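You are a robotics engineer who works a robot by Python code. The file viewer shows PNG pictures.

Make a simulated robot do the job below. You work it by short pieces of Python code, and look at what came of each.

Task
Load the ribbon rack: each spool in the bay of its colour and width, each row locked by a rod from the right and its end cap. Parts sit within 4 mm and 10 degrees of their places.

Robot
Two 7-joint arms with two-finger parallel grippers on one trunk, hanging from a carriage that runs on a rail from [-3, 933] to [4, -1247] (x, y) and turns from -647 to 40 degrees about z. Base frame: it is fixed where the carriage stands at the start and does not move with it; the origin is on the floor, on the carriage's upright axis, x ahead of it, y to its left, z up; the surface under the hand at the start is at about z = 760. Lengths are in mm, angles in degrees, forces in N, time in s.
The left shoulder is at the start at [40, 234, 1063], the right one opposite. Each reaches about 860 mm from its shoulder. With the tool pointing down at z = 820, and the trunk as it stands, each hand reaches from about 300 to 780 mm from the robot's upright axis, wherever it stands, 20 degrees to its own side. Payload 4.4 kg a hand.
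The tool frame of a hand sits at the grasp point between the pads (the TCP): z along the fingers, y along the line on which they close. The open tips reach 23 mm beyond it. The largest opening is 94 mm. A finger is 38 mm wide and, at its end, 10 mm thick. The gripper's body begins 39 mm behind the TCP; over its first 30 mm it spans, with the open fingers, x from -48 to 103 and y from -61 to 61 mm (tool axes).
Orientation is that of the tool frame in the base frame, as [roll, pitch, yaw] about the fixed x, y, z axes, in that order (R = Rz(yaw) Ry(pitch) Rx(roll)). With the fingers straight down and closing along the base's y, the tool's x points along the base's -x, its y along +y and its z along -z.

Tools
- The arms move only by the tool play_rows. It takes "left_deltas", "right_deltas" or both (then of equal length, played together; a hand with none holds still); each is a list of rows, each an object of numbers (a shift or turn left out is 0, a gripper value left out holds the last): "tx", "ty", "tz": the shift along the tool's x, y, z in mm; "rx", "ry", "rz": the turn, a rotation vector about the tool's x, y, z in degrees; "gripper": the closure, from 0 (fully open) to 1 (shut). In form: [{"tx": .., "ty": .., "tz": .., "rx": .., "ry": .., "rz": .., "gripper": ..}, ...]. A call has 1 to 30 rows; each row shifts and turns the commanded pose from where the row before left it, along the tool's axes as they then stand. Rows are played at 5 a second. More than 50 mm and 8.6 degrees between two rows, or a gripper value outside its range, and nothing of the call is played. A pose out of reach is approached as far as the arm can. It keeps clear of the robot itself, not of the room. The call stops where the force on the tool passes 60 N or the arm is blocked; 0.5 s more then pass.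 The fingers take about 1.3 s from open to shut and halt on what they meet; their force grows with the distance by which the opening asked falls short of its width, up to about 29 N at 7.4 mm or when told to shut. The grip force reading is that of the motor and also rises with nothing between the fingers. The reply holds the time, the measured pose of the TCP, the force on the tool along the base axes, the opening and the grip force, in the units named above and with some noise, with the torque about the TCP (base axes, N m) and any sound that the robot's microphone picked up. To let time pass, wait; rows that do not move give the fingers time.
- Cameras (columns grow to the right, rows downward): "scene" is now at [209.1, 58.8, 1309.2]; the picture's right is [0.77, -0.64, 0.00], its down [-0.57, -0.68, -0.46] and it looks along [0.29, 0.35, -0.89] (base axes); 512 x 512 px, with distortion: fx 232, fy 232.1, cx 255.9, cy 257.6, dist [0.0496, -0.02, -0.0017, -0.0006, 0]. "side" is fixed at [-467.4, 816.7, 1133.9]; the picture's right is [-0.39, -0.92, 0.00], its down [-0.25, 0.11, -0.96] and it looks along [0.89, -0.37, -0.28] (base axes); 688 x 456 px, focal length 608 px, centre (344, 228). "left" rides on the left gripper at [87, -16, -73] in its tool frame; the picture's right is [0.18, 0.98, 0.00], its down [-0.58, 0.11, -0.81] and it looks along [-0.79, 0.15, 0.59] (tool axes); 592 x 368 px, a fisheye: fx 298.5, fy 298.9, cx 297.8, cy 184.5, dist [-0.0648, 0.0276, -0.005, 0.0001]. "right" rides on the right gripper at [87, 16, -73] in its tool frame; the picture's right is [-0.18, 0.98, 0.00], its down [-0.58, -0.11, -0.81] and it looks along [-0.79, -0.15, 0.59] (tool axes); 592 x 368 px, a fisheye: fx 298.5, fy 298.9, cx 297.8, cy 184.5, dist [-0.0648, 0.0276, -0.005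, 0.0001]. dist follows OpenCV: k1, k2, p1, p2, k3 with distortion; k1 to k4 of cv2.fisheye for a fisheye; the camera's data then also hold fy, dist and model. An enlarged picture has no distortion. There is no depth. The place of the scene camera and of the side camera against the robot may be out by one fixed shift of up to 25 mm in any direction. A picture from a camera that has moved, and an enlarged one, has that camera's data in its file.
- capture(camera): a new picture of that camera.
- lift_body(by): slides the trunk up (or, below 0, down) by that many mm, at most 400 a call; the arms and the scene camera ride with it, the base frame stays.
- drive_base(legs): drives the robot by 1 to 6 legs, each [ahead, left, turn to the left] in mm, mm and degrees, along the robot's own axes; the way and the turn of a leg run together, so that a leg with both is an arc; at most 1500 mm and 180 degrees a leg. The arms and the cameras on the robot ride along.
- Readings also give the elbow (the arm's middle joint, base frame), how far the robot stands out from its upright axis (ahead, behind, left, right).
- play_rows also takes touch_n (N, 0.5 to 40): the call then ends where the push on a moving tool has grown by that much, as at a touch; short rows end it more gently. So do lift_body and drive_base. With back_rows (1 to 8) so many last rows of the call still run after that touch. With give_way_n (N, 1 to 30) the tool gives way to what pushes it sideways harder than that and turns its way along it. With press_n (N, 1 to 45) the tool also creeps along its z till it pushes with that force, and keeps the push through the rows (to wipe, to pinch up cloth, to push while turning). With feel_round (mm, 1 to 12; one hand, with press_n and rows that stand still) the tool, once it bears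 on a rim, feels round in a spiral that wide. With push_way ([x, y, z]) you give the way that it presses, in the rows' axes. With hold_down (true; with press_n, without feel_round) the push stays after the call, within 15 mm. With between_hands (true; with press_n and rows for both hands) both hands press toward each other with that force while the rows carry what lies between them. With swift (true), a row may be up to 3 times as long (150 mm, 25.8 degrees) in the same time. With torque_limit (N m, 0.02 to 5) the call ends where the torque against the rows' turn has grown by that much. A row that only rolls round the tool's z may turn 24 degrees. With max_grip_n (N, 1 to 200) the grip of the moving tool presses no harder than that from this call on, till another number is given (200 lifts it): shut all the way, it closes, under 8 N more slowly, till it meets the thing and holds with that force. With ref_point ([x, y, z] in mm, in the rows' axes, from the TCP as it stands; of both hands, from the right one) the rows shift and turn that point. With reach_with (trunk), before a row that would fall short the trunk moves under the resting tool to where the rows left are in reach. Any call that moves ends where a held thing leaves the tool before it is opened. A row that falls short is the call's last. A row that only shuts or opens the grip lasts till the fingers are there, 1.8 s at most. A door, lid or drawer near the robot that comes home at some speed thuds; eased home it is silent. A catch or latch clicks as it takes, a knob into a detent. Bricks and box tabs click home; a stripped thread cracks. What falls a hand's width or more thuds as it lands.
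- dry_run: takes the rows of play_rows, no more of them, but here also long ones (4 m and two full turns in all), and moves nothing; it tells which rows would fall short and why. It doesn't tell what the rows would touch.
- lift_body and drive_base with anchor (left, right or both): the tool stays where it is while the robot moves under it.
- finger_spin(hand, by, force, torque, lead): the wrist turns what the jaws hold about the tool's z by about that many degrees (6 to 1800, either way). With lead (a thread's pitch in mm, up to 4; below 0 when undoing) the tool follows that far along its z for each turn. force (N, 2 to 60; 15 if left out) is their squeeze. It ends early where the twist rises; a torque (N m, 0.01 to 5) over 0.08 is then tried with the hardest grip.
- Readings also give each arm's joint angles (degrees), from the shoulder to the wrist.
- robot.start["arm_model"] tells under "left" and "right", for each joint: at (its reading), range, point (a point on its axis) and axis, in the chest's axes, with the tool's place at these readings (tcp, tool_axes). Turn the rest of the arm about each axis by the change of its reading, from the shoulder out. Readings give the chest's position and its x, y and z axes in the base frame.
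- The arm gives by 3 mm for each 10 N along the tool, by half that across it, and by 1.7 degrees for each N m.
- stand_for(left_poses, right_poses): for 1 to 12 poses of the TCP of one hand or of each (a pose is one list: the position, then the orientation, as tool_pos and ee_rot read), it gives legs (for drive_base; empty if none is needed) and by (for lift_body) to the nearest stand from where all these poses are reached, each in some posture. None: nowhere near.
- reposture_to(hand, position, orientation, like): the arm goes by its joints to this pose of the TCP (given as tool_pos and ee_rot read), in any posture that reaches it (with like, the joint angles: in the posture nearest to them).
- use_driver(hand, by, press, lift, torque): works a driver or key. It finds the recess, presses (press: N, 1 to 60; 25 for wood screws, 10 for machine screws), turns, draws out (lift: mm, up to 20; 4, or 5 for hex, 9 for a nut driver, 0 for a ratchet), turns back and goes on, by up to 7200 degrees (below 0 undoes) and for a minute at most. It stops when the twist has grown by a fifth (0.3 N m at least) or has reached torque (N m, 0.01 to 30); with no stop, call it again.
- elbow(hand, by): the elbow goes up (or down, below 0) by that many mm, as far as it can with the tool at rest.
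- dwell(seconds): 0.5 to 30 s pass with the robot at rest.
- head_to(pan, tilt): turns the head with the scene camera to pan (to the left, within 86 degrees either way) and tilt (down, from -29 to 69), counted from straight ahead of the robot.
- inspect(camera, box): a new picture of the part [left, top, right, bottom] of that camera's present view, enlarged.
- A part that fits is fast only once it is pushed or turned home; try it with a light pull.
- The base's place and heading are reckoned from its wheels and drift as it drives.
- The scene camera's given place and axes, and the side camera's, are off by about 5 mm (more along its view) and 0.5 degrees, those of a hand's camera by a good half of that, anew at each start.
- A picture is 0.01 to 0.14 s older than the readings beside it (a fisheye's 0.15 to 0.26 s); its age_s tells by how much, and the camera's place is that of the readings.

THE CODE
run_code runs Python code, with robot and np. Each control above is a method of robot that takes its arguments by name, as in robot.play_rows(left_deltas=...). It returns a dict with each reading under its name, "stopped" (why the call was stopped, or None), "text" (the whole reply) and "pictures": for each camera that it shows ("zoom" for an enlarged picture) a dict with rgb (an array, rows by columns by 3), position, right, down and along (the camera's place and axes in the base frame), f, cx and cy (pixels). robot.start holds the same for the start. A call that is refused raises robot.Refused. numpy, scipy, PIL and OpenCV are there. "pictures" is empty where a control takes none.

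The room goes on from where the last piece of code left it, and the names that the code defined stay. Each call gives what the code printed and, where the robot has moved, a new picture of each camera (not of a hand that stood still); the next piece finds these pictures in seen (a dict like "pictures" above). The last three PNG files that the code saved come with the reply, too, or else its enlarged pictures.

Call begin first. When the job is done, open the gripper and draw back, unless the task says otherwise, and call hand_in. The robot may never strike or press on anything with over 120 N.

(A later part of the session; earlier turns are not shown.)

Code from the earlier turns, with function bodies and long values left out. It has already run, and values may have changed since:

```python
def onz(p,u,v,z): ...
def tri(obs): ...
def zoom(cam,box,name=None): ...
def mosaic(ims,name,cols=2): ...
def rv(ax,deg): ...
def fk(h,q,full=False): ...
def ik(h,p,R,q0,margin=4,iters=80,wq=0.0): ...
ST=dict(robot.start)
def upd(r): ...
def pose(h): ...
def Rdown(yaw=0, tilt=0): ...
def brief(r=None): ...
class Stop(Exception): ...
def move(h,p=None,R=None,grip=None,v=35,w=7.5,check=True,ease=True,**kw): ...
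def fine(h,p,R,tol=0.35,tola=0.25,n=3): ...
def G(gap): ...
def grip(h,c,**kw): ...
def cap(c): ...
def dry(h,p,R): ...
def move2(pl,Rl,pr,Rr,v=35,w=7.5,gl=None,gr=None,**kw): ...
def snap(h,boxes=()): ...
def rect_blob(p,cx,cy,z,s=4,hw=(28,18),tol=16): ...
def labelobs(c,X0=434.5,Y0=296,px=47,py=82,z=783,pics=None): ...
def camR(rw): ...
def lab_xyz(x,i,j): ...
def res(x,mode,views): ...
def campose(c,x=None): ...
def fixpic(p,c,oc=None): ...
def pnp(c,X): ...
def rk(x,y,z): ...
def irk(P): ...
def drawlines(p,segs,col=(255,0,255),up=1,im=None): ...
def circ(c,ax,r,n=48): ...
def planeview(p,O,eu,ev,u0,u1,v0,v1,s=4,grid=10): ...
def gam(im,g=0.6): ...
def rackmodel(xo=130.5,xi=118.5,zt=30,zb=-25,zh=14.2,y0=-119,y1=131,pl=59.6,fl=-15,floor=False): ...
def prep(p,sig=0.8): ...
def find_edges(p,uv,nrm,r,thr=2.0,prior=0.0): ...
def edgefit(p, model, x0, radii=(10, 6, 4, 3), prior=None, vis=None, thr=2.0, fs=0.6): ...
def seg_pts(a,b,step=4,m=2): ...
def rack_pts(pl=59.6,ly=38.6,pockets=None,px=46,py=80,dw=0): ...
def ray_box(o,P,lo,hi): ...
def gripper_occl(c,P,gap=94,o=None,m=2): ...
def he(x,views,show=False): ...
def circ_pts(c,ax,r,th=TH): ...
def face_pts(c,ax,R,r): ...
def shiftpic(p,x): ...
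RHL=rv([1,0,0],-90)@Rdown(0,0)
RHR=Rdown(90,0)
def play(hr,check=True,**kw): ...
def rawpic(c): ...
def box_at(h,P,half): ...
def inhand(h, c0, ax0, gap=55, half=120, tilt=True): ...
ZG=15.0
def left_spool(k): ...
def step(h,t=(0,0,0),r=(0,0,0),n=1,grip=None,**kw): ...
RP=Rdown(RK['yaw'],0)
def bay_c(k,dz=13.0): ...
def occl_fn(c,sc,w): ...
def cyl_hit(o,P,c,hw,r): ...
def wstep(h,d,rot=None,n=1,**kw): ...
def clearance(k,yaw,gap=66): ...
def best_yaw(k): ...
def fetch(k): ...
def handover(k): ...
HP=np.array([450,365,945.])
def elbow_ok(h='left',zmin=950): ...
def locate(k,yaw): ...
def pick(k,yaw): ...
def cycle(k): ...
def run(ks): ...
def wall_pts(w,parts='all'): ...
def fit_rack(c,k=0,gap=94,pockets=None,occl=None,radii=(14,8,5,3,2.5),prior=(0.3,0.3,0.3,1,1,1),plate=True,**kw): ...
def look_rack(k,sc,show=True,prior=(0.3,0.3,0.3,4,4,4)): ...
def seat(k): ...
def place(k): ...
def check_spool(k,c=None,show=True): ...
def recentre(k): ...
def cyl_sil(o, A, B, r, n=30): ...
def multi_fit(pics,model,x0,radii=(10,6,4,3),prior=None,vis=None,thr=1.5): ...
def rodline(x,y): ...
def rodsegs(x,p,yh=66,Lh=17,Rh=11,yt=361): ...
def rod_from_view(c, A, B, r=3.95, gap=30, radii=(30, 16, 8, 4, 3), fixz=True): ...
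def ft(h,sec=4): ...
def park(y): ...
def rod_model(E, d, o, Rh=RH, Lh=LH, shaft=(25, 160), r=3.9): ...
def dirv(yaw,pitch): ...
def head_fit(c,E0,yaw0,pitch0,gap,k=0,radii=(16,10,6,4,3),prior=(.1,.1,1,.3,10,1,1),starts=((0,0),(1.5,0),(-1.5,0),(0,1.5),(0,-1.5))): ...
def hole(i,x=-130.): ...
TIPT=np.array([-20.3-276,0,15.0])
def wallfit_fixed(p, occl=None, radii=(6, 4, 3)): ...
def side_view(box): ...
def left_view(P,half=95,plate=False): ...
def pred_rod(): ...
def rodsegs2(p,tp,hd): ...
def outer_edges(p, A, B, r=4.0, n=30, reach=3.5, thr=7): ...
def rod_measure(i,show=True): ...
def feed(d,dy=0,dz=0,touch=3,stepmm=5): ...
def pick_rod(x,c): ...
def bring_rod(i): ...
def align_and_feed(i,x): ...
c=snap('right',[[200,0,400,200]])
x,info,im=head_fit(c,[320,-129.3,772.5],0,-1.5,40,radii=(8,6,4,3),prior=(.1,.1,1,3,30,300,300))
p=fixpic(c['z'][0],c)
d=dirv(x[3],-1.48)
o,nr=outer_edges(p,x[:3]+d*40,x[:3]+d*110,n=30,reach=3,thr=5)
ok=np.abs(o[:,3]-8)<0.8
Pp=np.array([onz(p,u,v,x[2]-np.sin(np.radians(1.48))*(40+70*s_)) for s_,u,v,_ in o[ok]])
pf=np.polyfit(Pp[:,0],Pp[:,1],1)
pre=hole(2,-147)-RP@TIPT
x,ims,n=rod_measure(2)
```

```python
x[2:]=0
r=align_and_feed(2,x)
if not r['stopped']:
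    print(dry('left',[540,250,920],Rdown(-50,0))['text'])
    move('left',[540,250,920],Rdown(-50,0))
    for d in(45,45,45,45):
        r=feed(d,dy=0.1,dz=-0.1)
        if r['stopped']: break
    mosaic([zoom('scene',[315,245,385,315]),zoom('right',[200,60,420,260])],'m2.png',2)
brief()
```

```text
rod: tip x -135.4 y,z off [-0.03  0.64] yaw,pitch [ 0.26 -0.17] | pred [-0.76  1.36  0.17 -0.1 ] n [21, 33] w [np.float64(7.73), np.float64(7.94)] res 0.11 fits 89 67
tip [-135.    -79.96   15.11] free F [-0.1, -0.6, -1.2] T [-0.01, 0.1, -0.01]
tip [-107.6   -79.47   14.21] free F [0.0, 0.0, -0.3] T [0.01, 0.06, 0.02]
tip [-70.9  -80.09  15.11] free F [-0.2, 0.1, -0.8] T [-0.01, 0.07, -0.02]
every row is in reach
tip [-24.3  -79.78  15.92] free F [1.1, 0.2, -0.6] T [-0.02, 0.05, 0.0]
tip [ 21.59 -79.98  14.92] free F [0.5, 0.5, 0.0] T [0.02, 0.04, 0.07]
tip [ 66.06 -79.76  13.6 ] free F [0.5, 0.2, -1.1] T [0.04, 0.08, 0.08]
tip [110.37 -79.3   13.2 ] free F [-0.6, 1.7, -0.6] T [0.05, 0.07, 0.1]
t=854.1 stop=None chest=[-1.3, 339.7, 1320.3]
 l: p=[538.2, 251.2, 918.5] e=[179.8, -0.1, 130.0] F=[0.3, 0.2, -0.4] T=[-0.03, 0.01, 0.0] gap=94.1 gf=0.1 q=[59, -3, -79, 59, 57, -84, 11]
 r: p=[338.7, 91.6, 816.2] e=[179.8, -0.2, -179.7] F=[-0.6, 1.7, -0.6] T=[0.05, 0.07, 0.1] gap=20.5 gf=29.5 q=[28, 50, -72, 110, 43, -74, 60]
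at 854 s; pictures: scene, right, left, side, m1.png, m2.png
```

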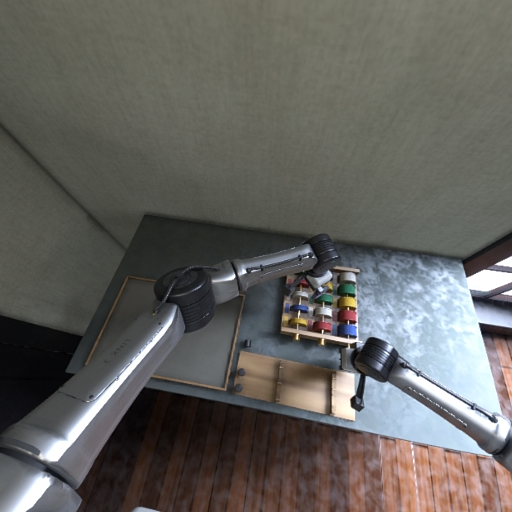

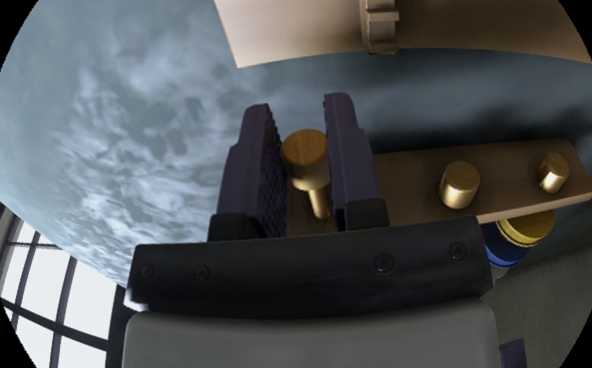

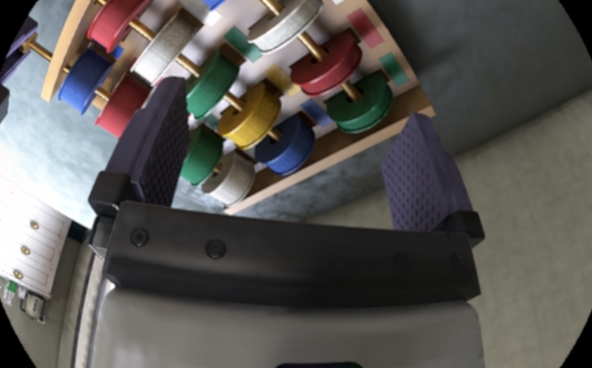

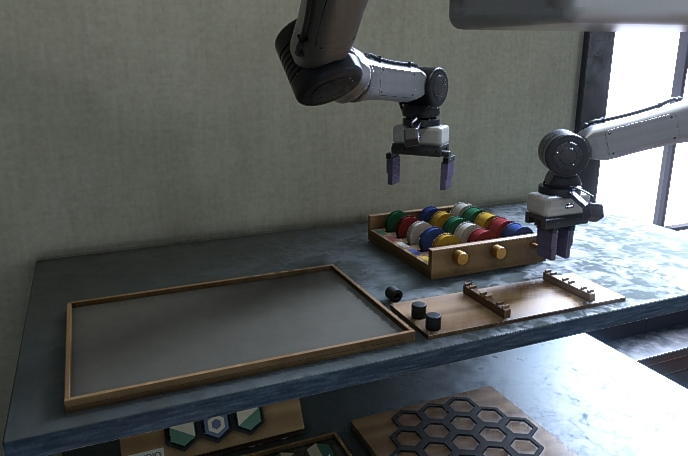

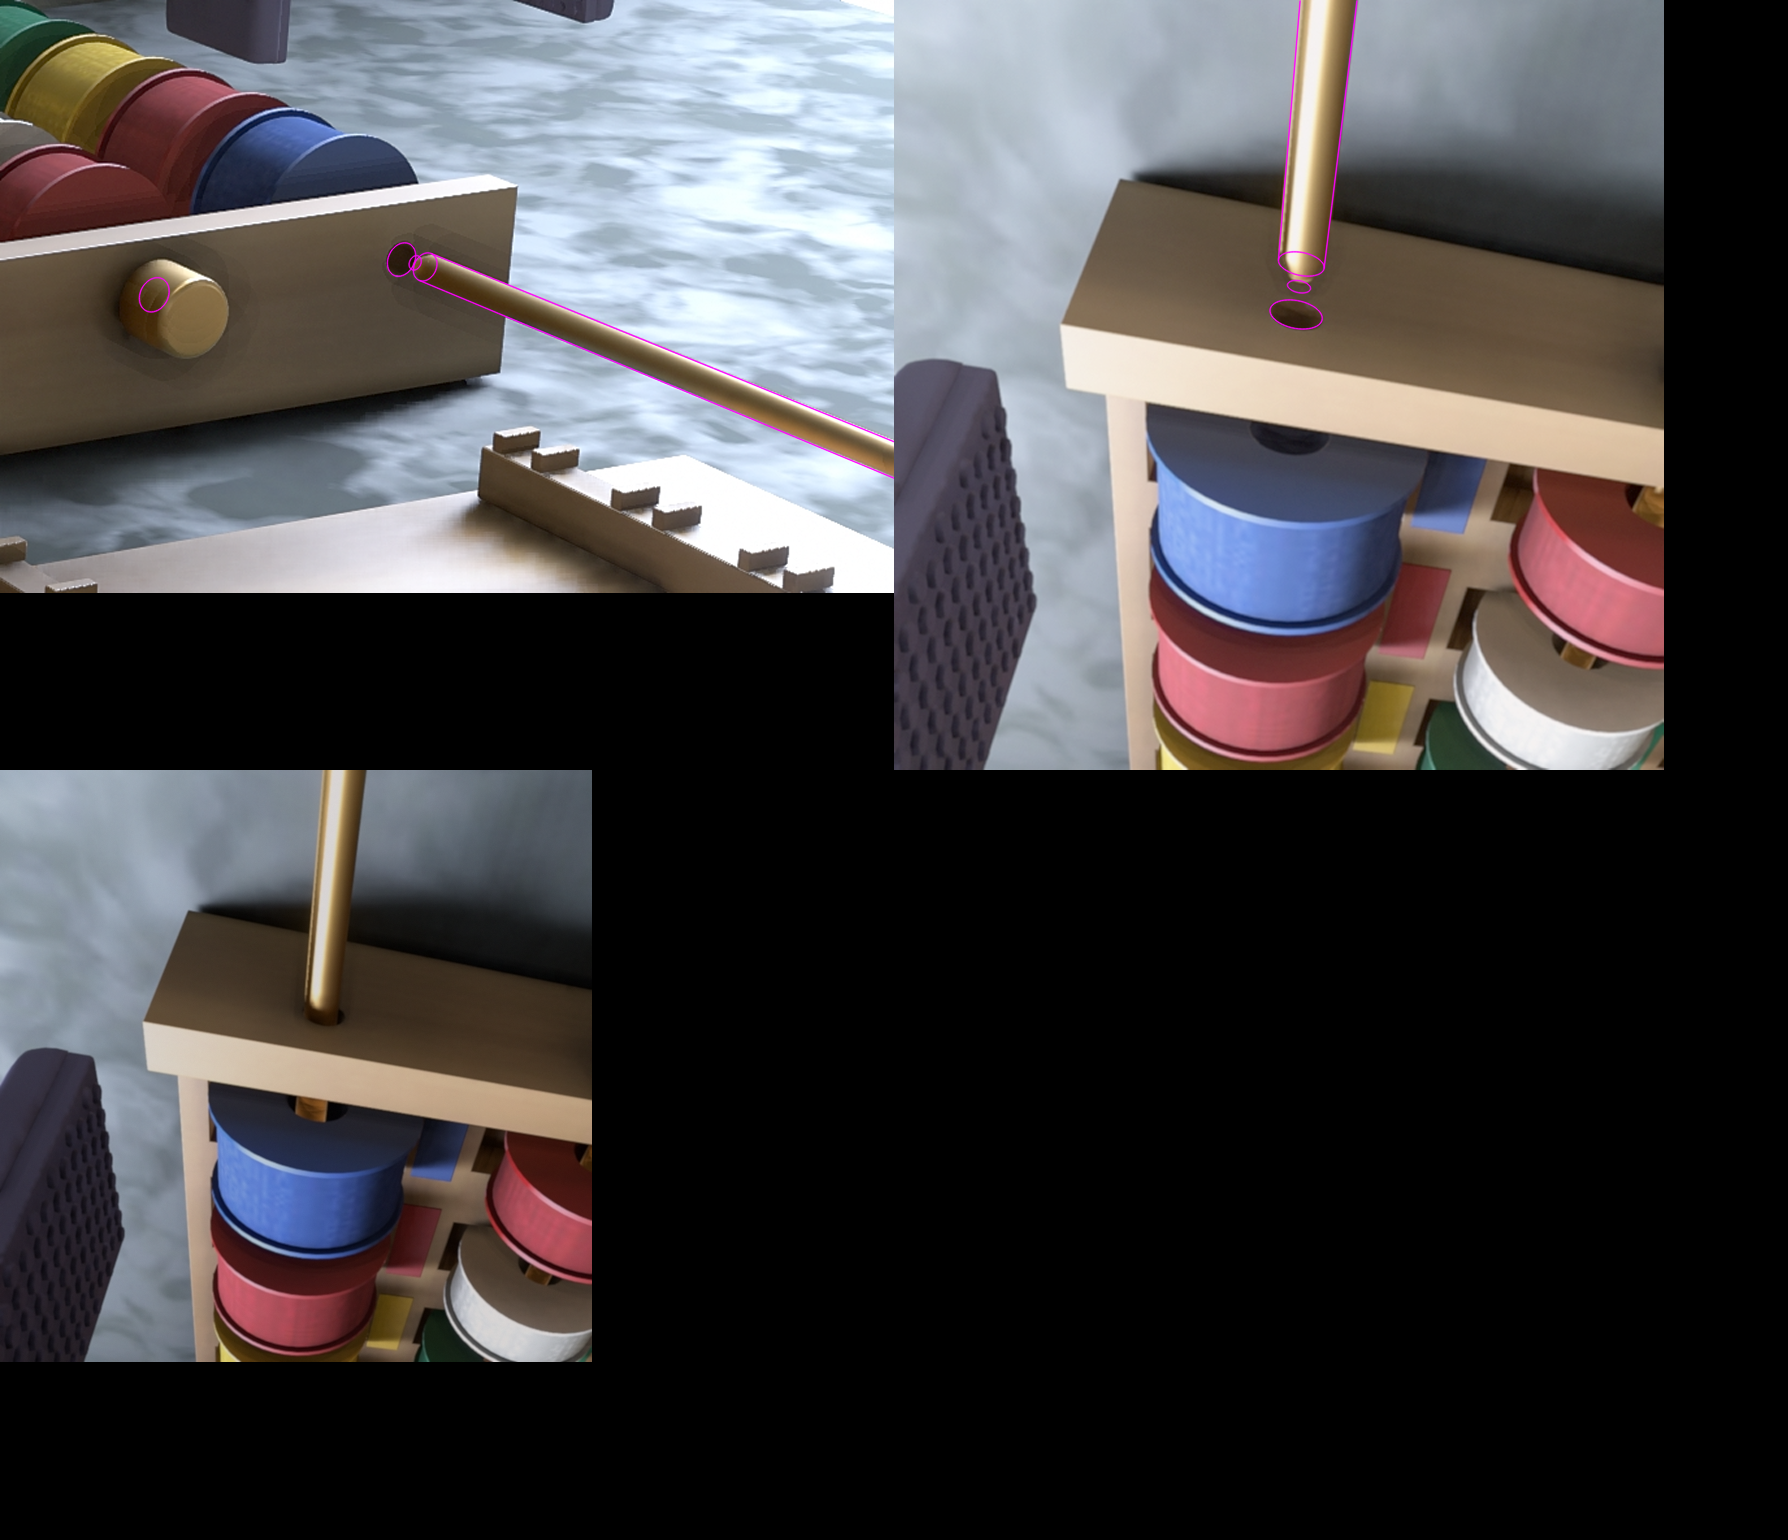

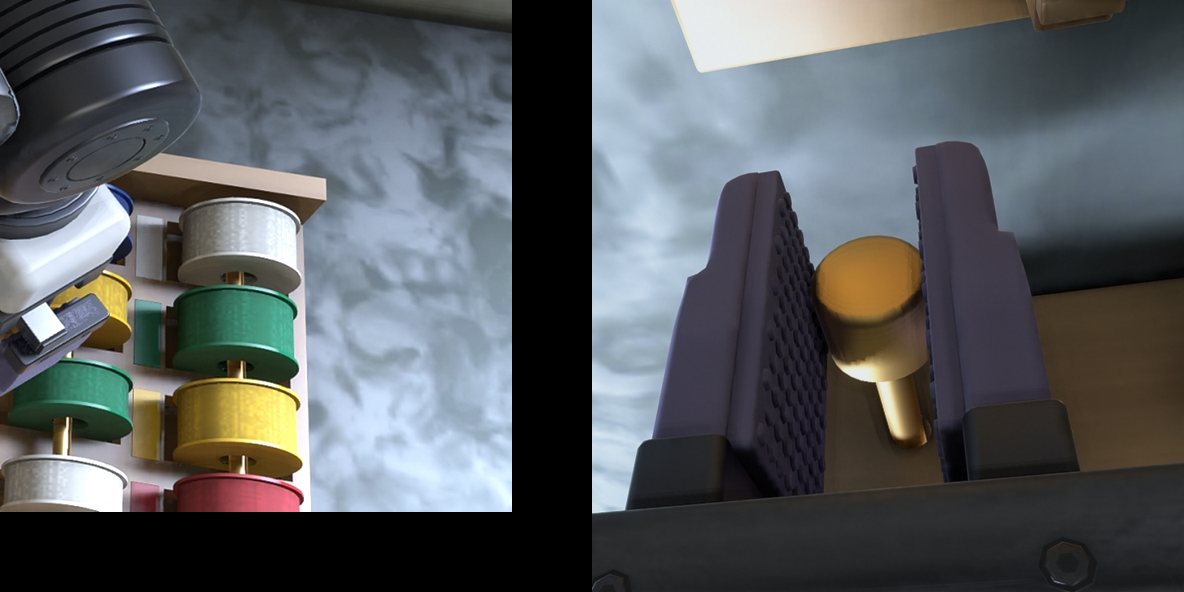

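```python
wstep('right',[3,0.9,0.1],rot=[0,0,-0.25],n=2,touch_n=3,check=False);print(ST['right_force'],ST['right_ft_torque'],ST['right_ee_rot'])
r=feed(13,stepmm=2.5)
if not r['stopped']: r=feed(26,stepmm=2.5)
mosaic([zoom('scene',[315,245,385,315]),zoom('right',[200,60,420,260])],'m2.png',2);brief()
```

```text
[0.6, -0.6, -0.1] [-0.06, 0.07, 0.0] [179.8, -0.4, 180.0]
   >> stopped in row 6 (right hand): the force on the tool changed by as much as was asked; the commanded pose now lies on the row's line, as far along as the tool got
tip [125.04 -80.06  13.38] stop F [1.6, 1.7, -2.7] T [0.02, 0.04, 0.02]
t=856.7 stop=stopped in row 6 (right hand): the force on the tool changed by as much as was asked; the commanded pose now lies on the row's line, as far along as the tool got chest=[-1.2, 339.6, 1320.3]
 l: p=[539.3, 251.3, 919.0] e=[179.8, -0.1, 130.0] F=[0.3, 0.4, -0.5] T=[-0.03, -0.01, 0.0] gap=94.1 gf=0.1 q=[59, -3, -79, 59, 57, -84, 11]
 r: p=[353.4, 92.4, 816.9] e=[179.8, -0.3, 180.0] F=[1.6, 1.7, -2.7] T=[0.02, 0.04, 0.02] gap=20.5 gf=29.1 q=[29, 49, -71, 108, 44, -74, 59]
at 857 s; pictures: scene, right, side, m2.png
```

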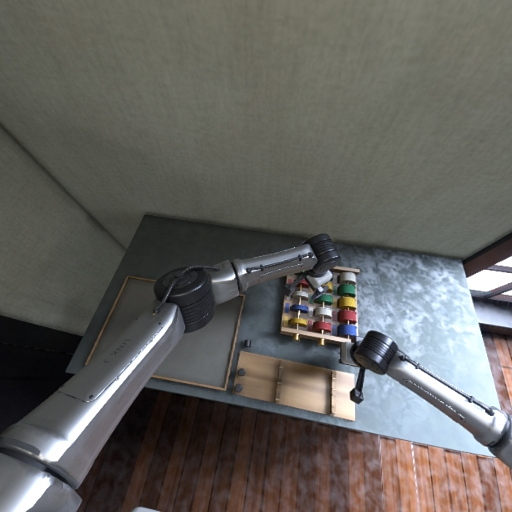

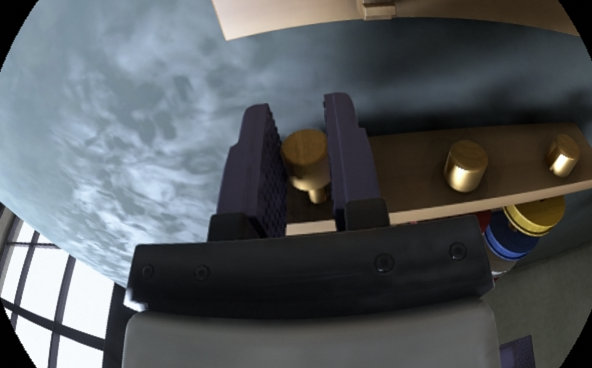

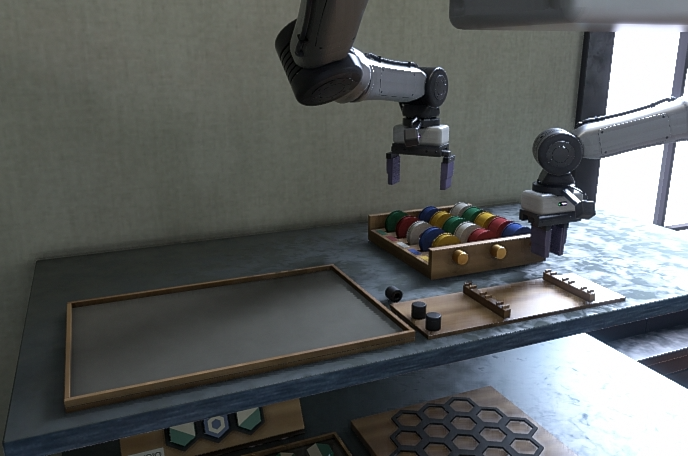

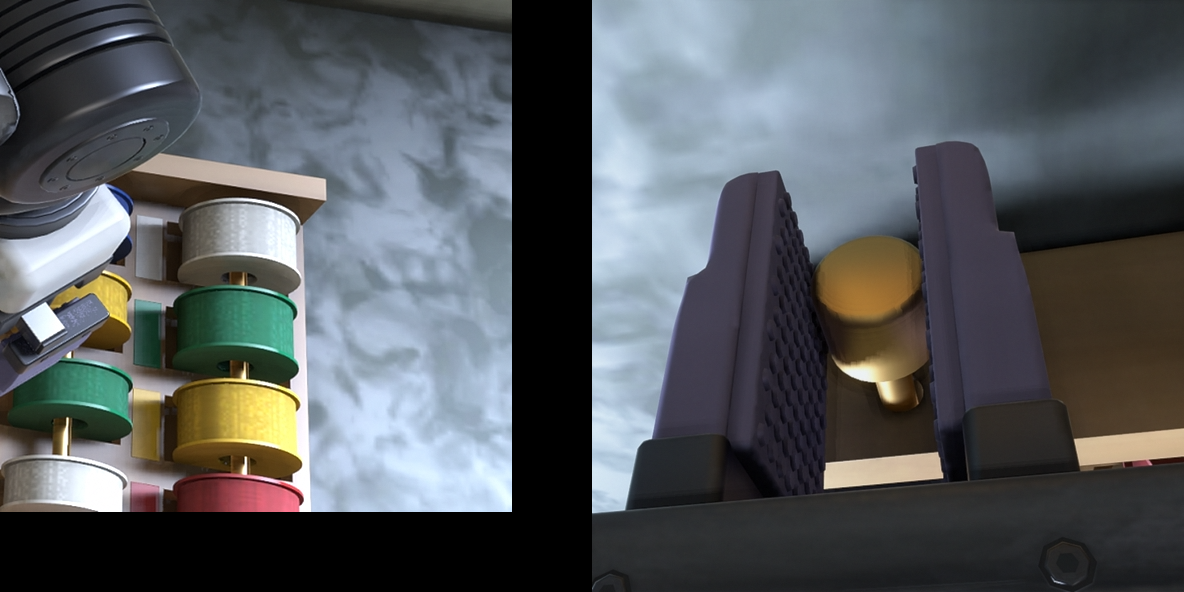

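```python
wstep('right',[0,0.3,-0.8]);upd(robot.dwell(seconds=1));print(ST['right_mean force'],ST['right_ft_torque'])
r=feed(25,stepmm=2.5,touch=3.5)
mosaic([zoom('scene',[315,245,385,315]),zoom('right',[200,60,420,260])],'m2.png',2);brief()
```

```text
[-0.31, -0.06, -0.31] [0.0, 0.0, -0.03]
tip [146.91 -79.67  12.96] free F [-3.9, -0.2, -2.0] T [-0.03, -0.16, 0.04]
t=860.5 stop=None chest=[-1.9, 339.6, 1320.3]
 l: p=[537.7, 252.3, 918.5] e=[179.8, -0.2, 130.0] F=[0.9, -0.1, 0.2] T=[0.01, -0.01, 0.0] gap=94.1 gf=0.0 q=[59, -3, -79, 59, 57, -84, 11]
 r: p=[375.3, 92.8, 817.0] e=[179.8, -0.4, 180.0] F=[-3.9, -0.2, -2.0] T=[-0.03, -0.16, 0.04] gap=20.5 gf=28.8 q=[31, 47, -71, 104, 46, -74, 56]
at 861 s; pictures: scene, right, side, m2.png
```

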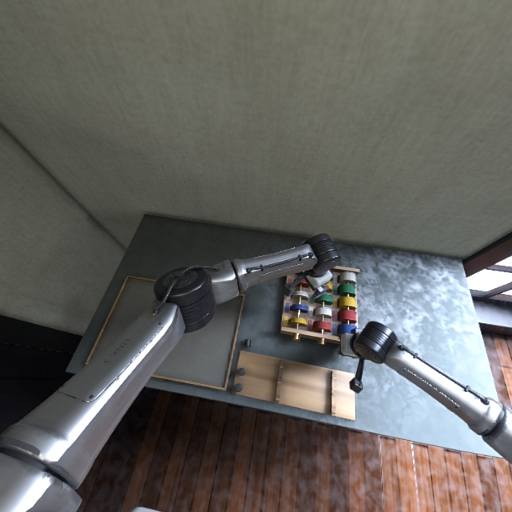

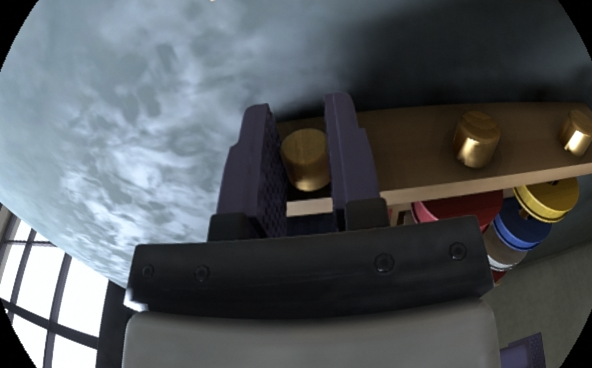

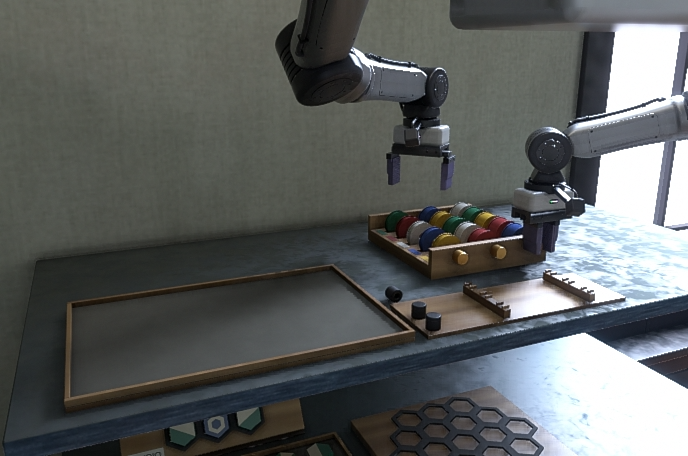

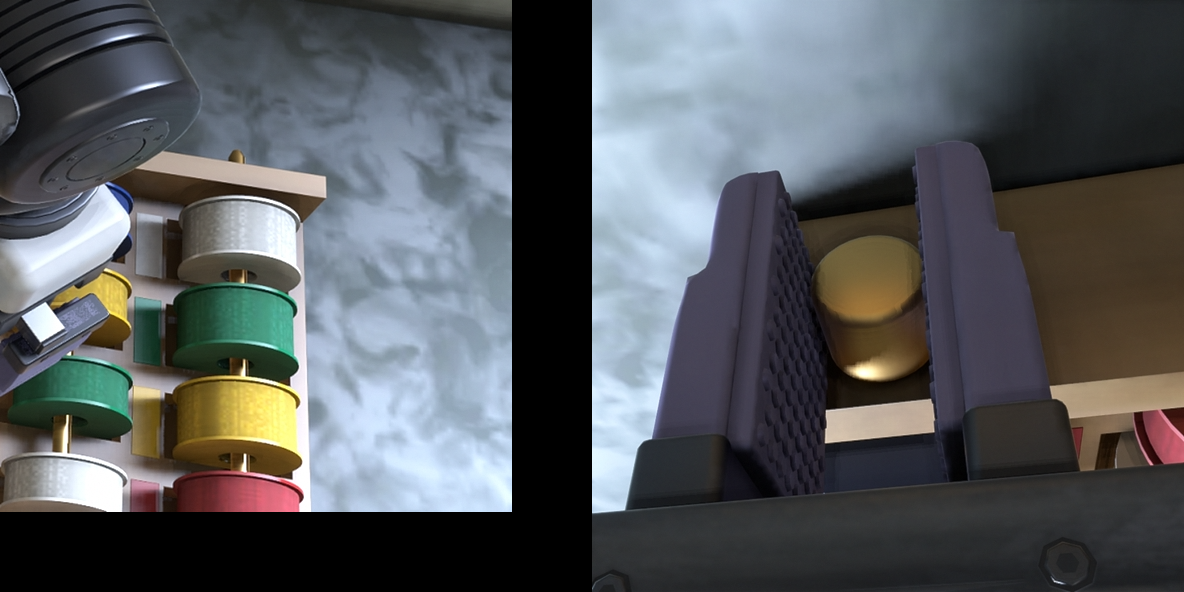

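```python
wstep('right',[-0.5,0,0]);grip('right',G(40));step('right',(6,0,-70),n=3)
move('right',[400,-40,900],RP)
move('left',[400,480,920],Rdown(0,0))
upd(robot.lift_body(by=-60))
CV=[]
for p,y,t,P in [((320,420,845),0,0,(345,405,773)),((335,450,845),-70,0,(345,405,773)),((240,430,850),-60,0,(240,406,780)),((215,420,850),0,0,(240,406,780))]:
    t_=dry('left',p,Rdown(y,t))['text']
    if 'every row' not in t_: print(p,t_); continue
    move('left',p,Rdown(y,t)); CV.append(snap('left',[box_at('left',P,55)]))
mosaic([gam(c['z'][0]['rgb'],0.6) for c in CV],'m1.png',2);brief()
```

```text
t=879.2 stop=None chest=[-1.4, 340.4, 1260.0]
 l: p=[213.5, 418.9, 850.4] e=[-180.0, 0.1, 179.8] F=[0.2, 0.0, 0.1] T=[0.01, -0.04, 0.0] gap=94.1 gf=0.0 q=[24, 31, -79, 133, 31, -105, 88]
 r: p=[398.9, -40.2, 840.4] e=[-179.8, 0.2, -180.0] F=[-1.3, 0.1, -0.5] T=[-0.02, -0.01, 0.02] gap=39.7 gf=0.0 q=[34, 65, -64, 108, 61, -72, 42]
at 879 s; pictures: scene, right, left, side, m1.png
```

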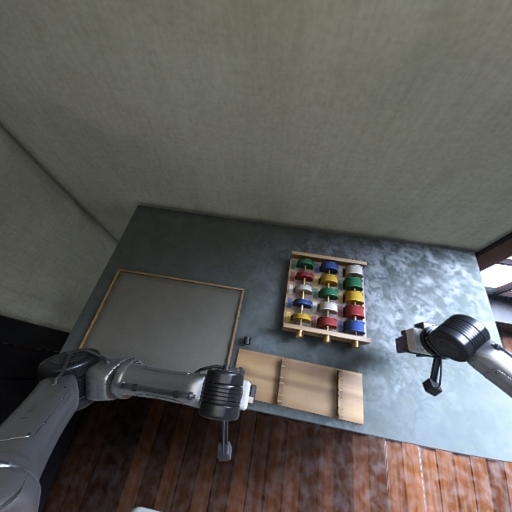

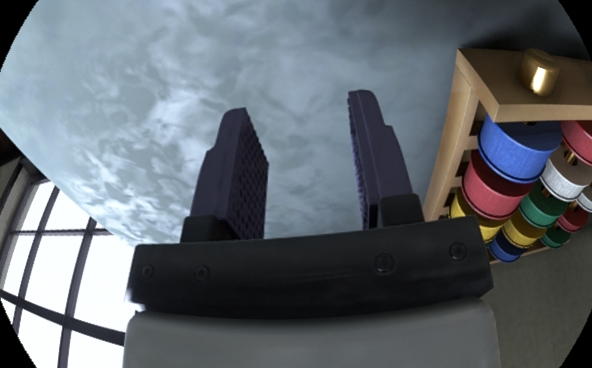

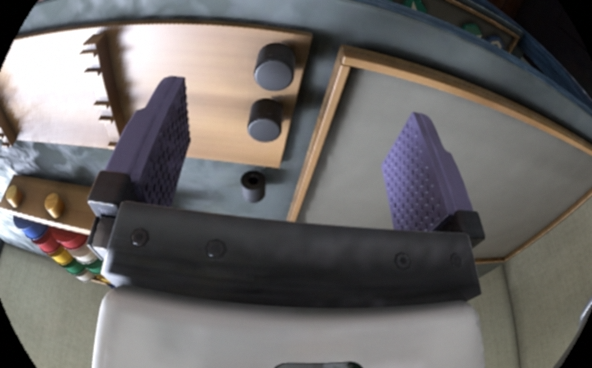

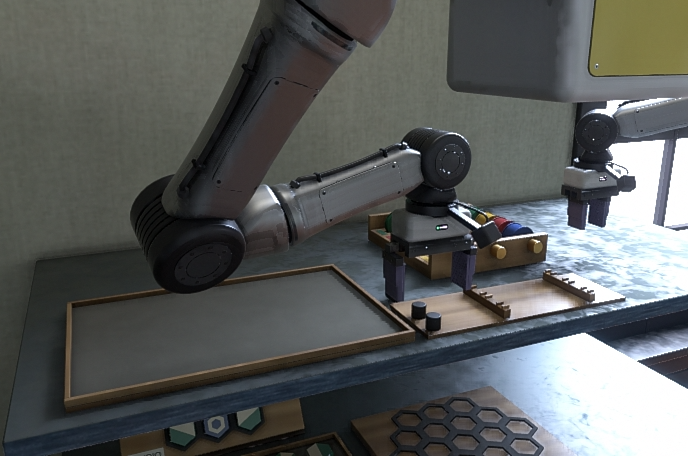

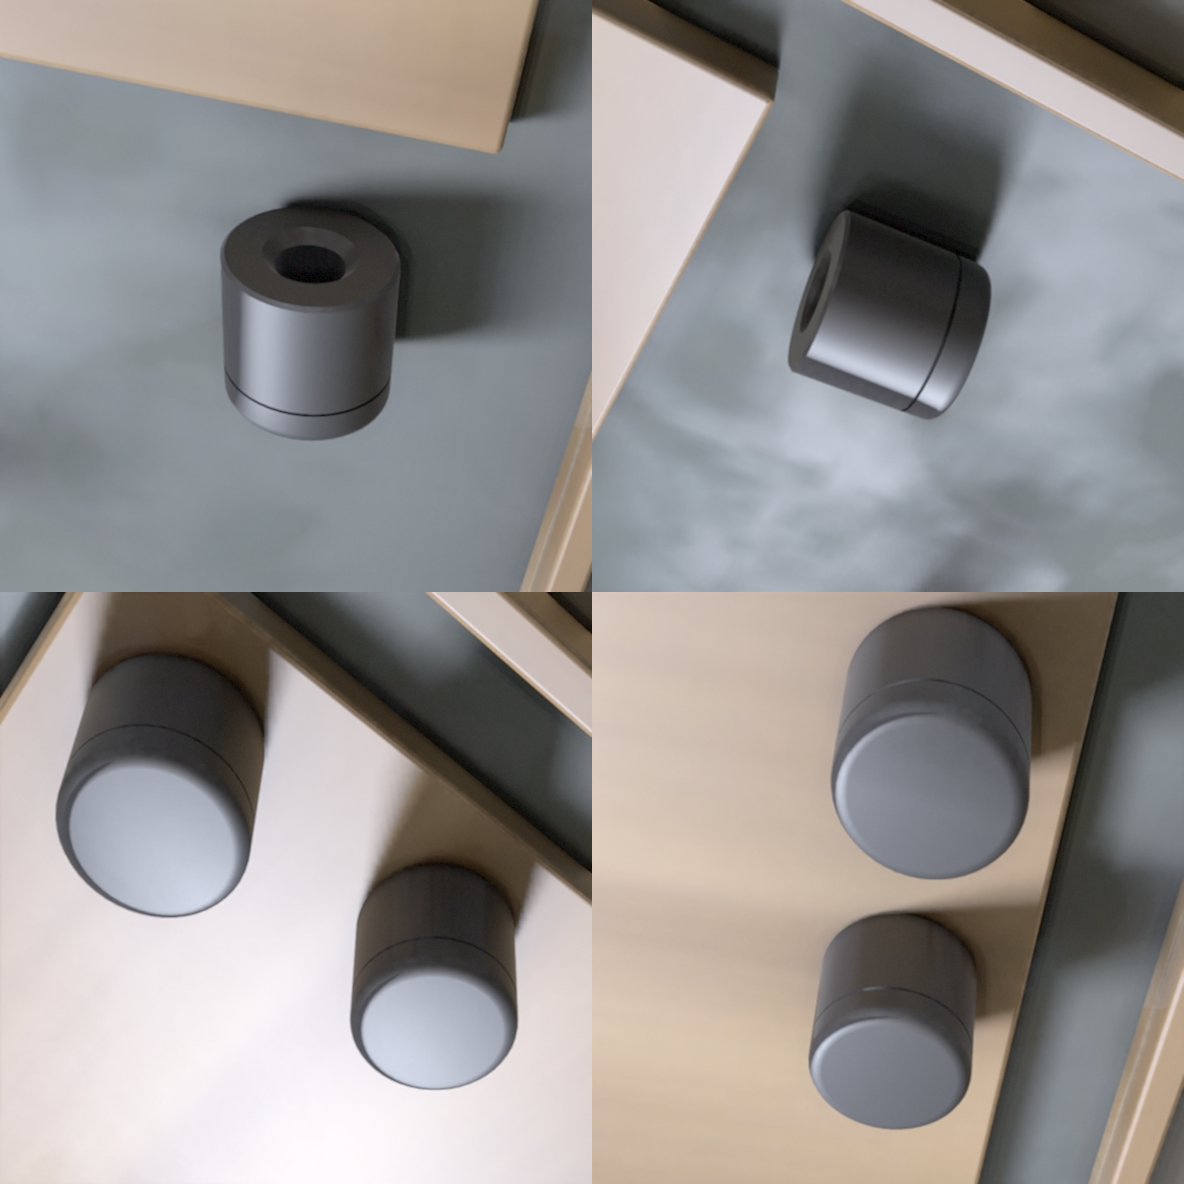

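```python
CP=[fixpic(c['z'][0],c) for c in CV]
print('mouth',tri([(CP[0],311,256),(CP[1],818-592,291)]))
print('top near',tri([(CP[2],156,837-592),(CP[3],932-592,795-592)]))
print('top far',tri([(CP[2],435,1030-592),(CP[3],891-592,1073-592)]))
def arc(c,d,r,o,facing,n=24,span=70):
    d=np.array(d,float);v=o-c;v=v-d*(v@d);u=v/np.linalg.norm(v)*facing;w=np.cross(d,u);t=np.radians(np.linspace(-span,span,n))
    return c+r*(np.outer(np.cos(t),u)+np.outer(np.sin(t),w)),np.outer(-np.sin(t),u)+np.outer(np.cos(t),w)
def cap_model(M,d,o,R=11.0,L=21.0,seam=16.0):
    M=np.array(M,float);parts=[cyl_sil(o,M+d*1.5,M+d*(L-3),R,12),arc(M+d*seam,d,R,o,1,16,55)]
    if (o-M)@d<0: parts+=[arc(M+d*0.25,d,R-0.25,o,-1,24,80),arc(M+d*(L-0.6),d,R-0.6,o,1,24,70)]
    else: parts+=[arc(M+d*0.25,d,R-0.25,o,1,24,70),arc(M+d*(L-0.6),d,R-0.6,o,-1,24,80)]
    return np.vstack([p[0] for p in parts]),np.vstack([p[1] for p in parts])
def cap_draw(p,M,d,g=0.6,**kw):
    P,_=cap_model(M,d,p['position'],**kw);return drawlines(dict(p,rgb=gam(p['rgb'],g)),[P[:12],P[12:24],P[24:40],P[40:64],P[64:]])
ims=[]
for k in(0,1):
    m=lambda x,p:cap_model([x[0],x[1],x[2]],dirv(x[3],0),p['position'],11,x[4],x[5])
    x,info=multi_fit([CP[k]],m,[335.5,404,773,8,21,16],radii=(24,16,10,6,4,3),prior=np.array([.05,.05,.3,.1,.3,.3]));print(x,info)
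    ims.append(cap_draw(CP[k],x[:3],dirv(x[3],0),L=x[4],seam=x[5]))
for k,x0 in((2,217),(2,259),(3,217),(3,259)):
    m=lambda x,p:cap_model([x[0],x[1],x[2]],np.array([0,0,1.]),p['position'],11,x[3],x[4])
    x,info=multi_fit([CP[k]],m,[x0,406.3,768,21,16],radii=(24,16,10,6,4,3),prior=np.array([.05,.05,.3,.3,.3]));print(x,info)
    ims.append(cap_draw(CP[k],x[:3],np.array([0,0,1.]),L=x[3],seam=x[4]))
mosaic(ims,'m1.png',3)
```

```text
mouth (array([334.05, 403.43, 773.09]), [0.3, 0.3])
top near (array([217.76, 407.04, 785.84]), [0.3, 0.3])
top far (array([260.16, 406.48, 786.46]), [0.5, 0.5])
[335.3  403.33 771.75   4.19  20.99  15.9 ] {'n': [83], 'inl': 74, 'med': 0.24}
[336.04 402.78 771.79   4.21  18.83  18.05] {'n': [79], 'inl': 67, 'med': 0.24}
[217.06 407.38 765.15  22.42  25.12] {'n': [83], 'inl': 66, 'med': 0.26}
[259.35 406.97 763.61  23.9   25.94] {'n': [86], 'inl': 66, 'med': 0.24}
[216.45 406.6  768.26  21.54  16.47] {'n': [87], 'inl': 71, 'med': 0.32}
[258.59 406.05 767.83  21.84  16.26] {'n': [88], 'inl': 71, 'med': 0.31}
at 879 s; pictures: m1.png
```

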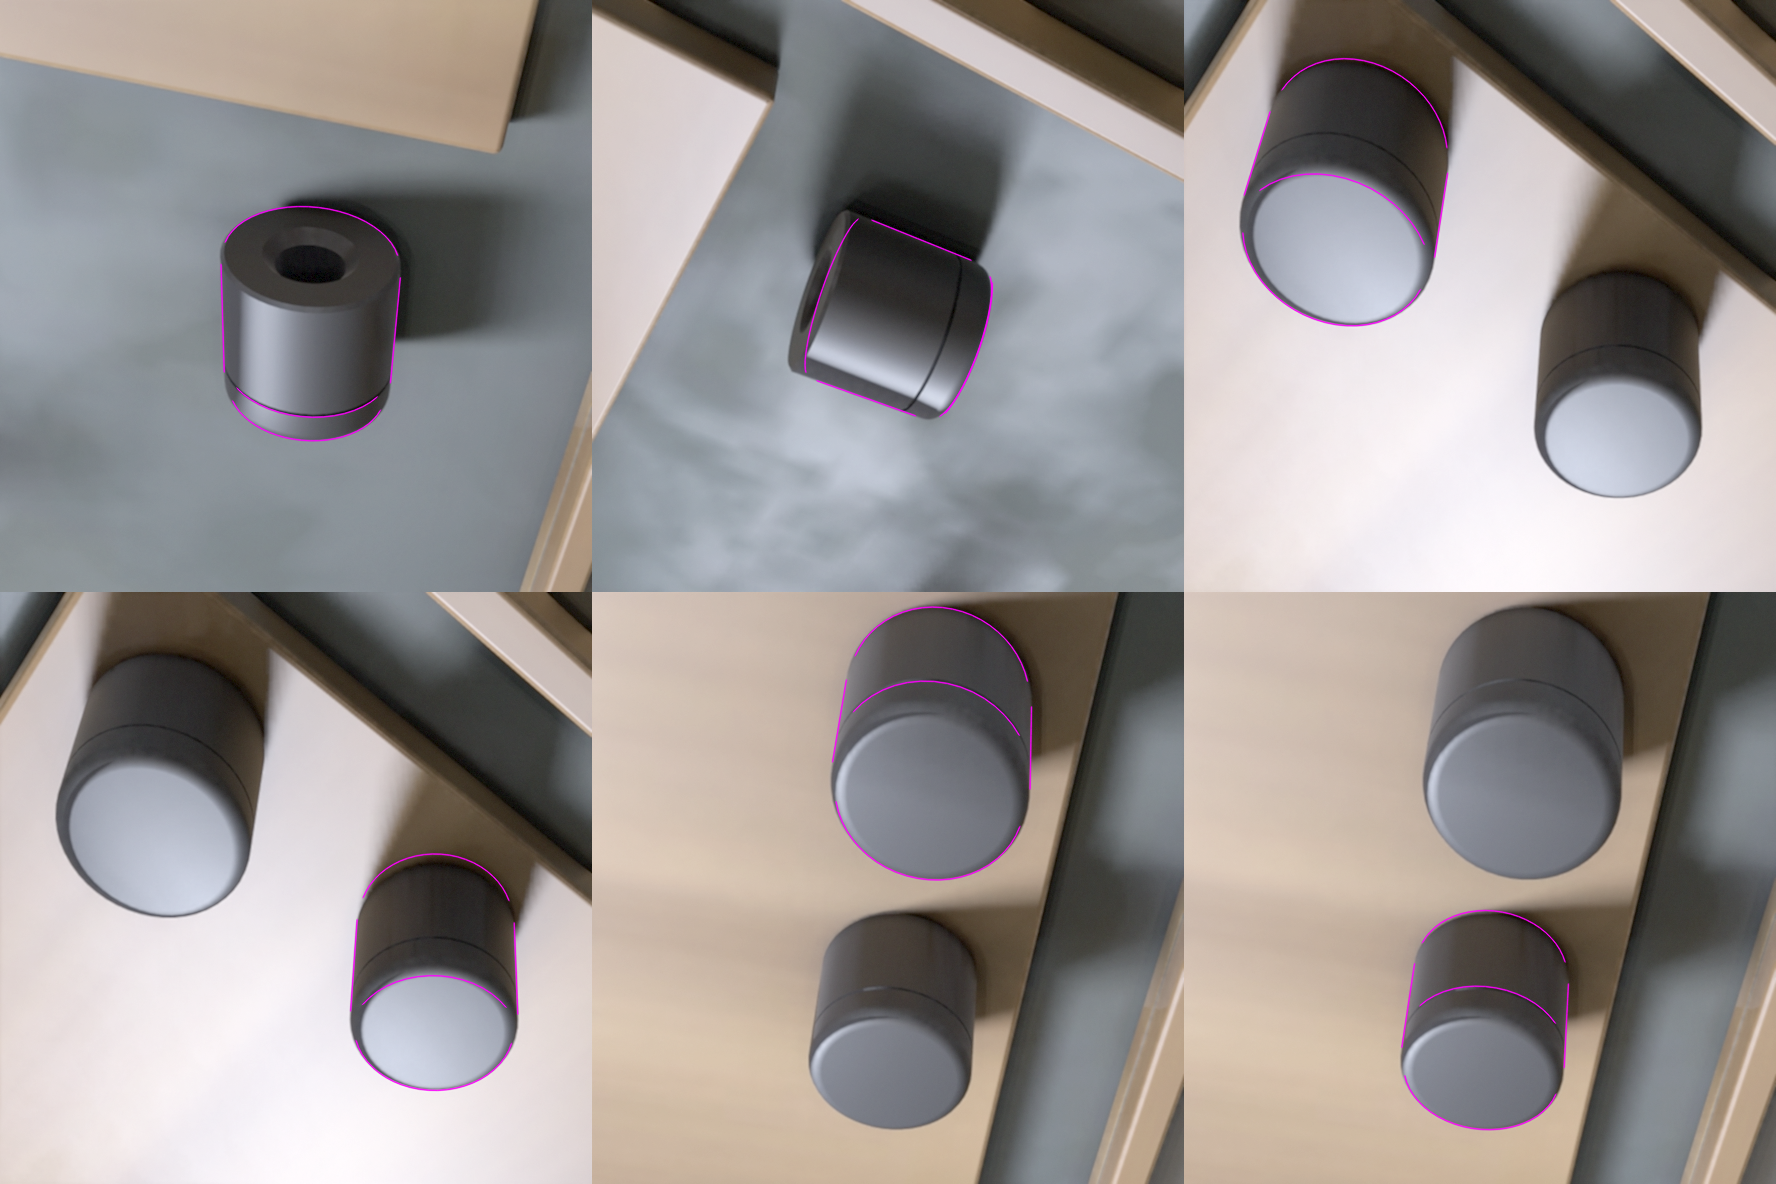

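```python
def links(h,q,cch,hd):
    p,R,pts,axs=fk(h,q,True);Rz=rv([0,0,1],hd);return np.vstack([pts[[1,3,5]],p[None]])@Rz.T+cch
def segdist(A,B):
    a=np.vstack([np.linspace(A[i],A[i+1],12) for i in range(3)]);b=np.vstack([np.linspace(B[i],B[i+1],12) for i in range(3)])
    return np.linalg.norm(a[:,None]-b[None],axis=-1).min()
def solve(h,p,yaw,cch,hd,seed=(55,40,-80,95,60,-80,40)):
    Rz=rv([0,0,1],hd);return ik(h,Rz.T@(np.array(p,float)-cch),Rz.T@Rdown(yaw),seed,margin=4)
for hd,Y,Zc in[(0,340,1150),(20,250,1200),(30,200,1200),(30,250,1200),(35,200,1200),(30,150,1200)]:
    cch=np.array([0,Y,Zc]);s_=''
    for y in(92,172,252):
        qr,er=solve('right',(690,y,816),0,cch,hd);ql,el=solve('left',(357,y,812),0,cch,hd)
        s_+=' | %d e %.0f %.0f d %.0f q2 %.0f/%.0f q4 %.0f'%(y,er,el,segdist(links('right',qr,cch,hd),links('left',ql,cch,hd)),qr[1],ql[1],qr[3])
    s_+=' | cap %.0f %.0f'%(solve('right',(355,405,787),4,cch,hd)[1],solve('right',(450,-100,787),0,cch,hd)[1])
    print(hd,Y,s_)
```

```text
0 340  | 92 e 0 3 d 111 q2 21/-19 q4 44 | 172 e 0 0 d 136 q2 13/-7 q4 42 | 252 e 0 0 d 151 q2 3/5 q4 34 | cap 0 0
20 250  | 92 e 0 36 d 225 q2 44/-19 q4 68 | 172 e 0 0 d 222 q2 35/-11 q4 64 | 252 e 0 0 d 237 q2 25/1 q4 56 | cap 0 0
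30 200  | 92 e 0 36 d 250 q2 55/-19 q4 77 | 172 e 0 0 d 249 q2 45/-12 q4 72 | 252 e 0 0 d 267 q2 34/-1 q4 64 | cap 0 0
30 250  | 92 e 0 88 d 274 q2 60/-19 q4 78 | 172 e 0 2 d 233 q2 51/-19 q4 76 | 252 e 0 0 d 260 q2 41/-8 q4 70 | cap 0 0
35 200  | 92 e 0 65 d 273 q2 62/-19 q4 82 | 172 e 0 0 d 251 q2 53/-16 q4 78 | 252 e 0 0 d 277 q2 42/-6 q4 70 | cap 0 0
30 150  | 92 e 0 0 d 239 q2 49/-17 q4 75 | 172 e 0 0 d 265 q2 38/-5 q4 68 | 252 e 0 0 d 266 q2 27/5 q4 56 | cap 0 0
at 879 s; pictures: none, as the robot has not moved
```

```python
UP=np.array([0,0,1.])
def fit_cap(c,M0,d0,gap,free='xyz',radii=(24,16,10,6,4,3),k=0,prior=(.05,.05,.05,.3,.3),occl=None):
    p=fixpic(c['z'][k],c);d0=np.array(d0,float);e1=np.cross(d0,[0.2,0.3,0.93]) if abs(d0[2])>0.9 else np.cross(UP,d0);e1/=np.linalg.norm(e1);e2=np.cross(d0,e1)
    def md(x):
        d=d0+np.radians(x[3])*e1+np.radians(x[4])*e2;return x[:3],d/np.linalg.norm(d)
    m=lambda x,p:cap_model(*md(x),p['position'],11,21.4,16.1)
    vis=lambda i,P:~gripper_occl(c,P,gap,m=0.3)&(True if occl is None else ~occl(P,p))
    best=None
    for s_ in[(0,0,0),(1,0,0),(-1,0,0),(0,1,0),(0,-1,0),(0,0,1),(0,0,-1)]:
        for rr in(radii,radii[2:]):
            x,info=multi_fit([p],m,np.r_[np.array(M0)+s_,0,0],radii=rr,vis=vis,prior=np.array(prior),thr=1.0)
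            if best is None or info['inl']>best[1]['inl']: best=(x,info)
    x,info=best;M,d=md(x)
    return M,d,info,cap_draw(p,M,d,L=21.4,seam=16.1)
def cap_to_handover(xy):
    R=Rdown(0,0)
    move('left',[xy[0]-12,xy[1],842],R,grip=G(36))
    c=snap('left',[box_at('left',[xy[0],xy[1],778],45)])
    M,d,info,im=fit_cap(c,[xy[0],xy[1],767.3],UP,36,prior=(.05,.05,.5,20,20));print('cap',M,info)
    if np.abs(M-[xy[0],xy[1],767.3]).max()>4 or info['inl']<50: mosaic([im],'m1.png',1);raise Stop('cap fit')
    p=pose('left')[0];tg=np.array([M[0],M[1],M[2]+21.4-8.5+23])
    wstep('left',[tg[0]-p[0],tg[1]-p[1],-20],n=2);wstep('left',[0,0,tg[2]-p[2]+20],n=3,touch_n=4)
    grip('left',1.0);print('gap',ST['left_finger_gap'],ST['left_force'])
    if not 18.5<ST['left_finger_gap']<23: raise Stop('gap')
    wstep('left',[0,0,45],n=3)
    move2([420,520,915],Rdown(0,0),HP+[0,-130,30],RHR,gr=G(38))
    move('left',HP-RHL[:,2]*23,RHL)
    p,R=pose('left');M=p+R[:,2]*(23+12.9)
    move('right',M+[0,-35,ZG],RHR)
    c=snap('right',[box_at('right',M-R[:,2]*10,50)])
    M2,d2,info,im2=fit_cap(c,M,-R[:,2],38,prior=(.1,.1,.1,1,1),occl=lambda P,p:(P-M)@(-R[:,2])>12)
    print('pre',M2-M,d2,info)
    return M2,d2,c,[im,im2]
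M2,d2,c,ims=cap_to_handover((259,406.3));mosaic(ims+[zoom('side',[310,110,440,200])],'m1.png',2);brief()
```

```text
cap [259.12 406.51 769.22] {'n': [88], 'inl': 67, 'med': 0.49}
gap 20.7 [-0.2, 0.1, -1.0]
pre [ 1.02 -4.48  0.38] [-0.01  1.    0.06] {'n': [40], 'inl': 37, 'med': 0.15}
t=893.2 stop=None chest=[-1.4, 340.4, 1259.9]
 l: p=[449.4, 387.7, 944.5] e=[-90.4, 0.1, -179.6] F=[0.2, -0.1, -0.9] T=[-0.02, 0.0, 0.03] gap=20.7 gf=28.3 q=[16, 23, -31, 96, 113, -58, 9]
 r: p=[449.8, 317.6, 961.4] e=[179.8, 0.3, -90.2] F=[0.3, 0.1, -0.8] T=[0.04, -0.02, -0.02] gap=38.0 gf=0.0 q=[61, 20, -77, 104, 64, -98, -11]
at 893 s; pictures: scene, right, left, side, m1.png
```

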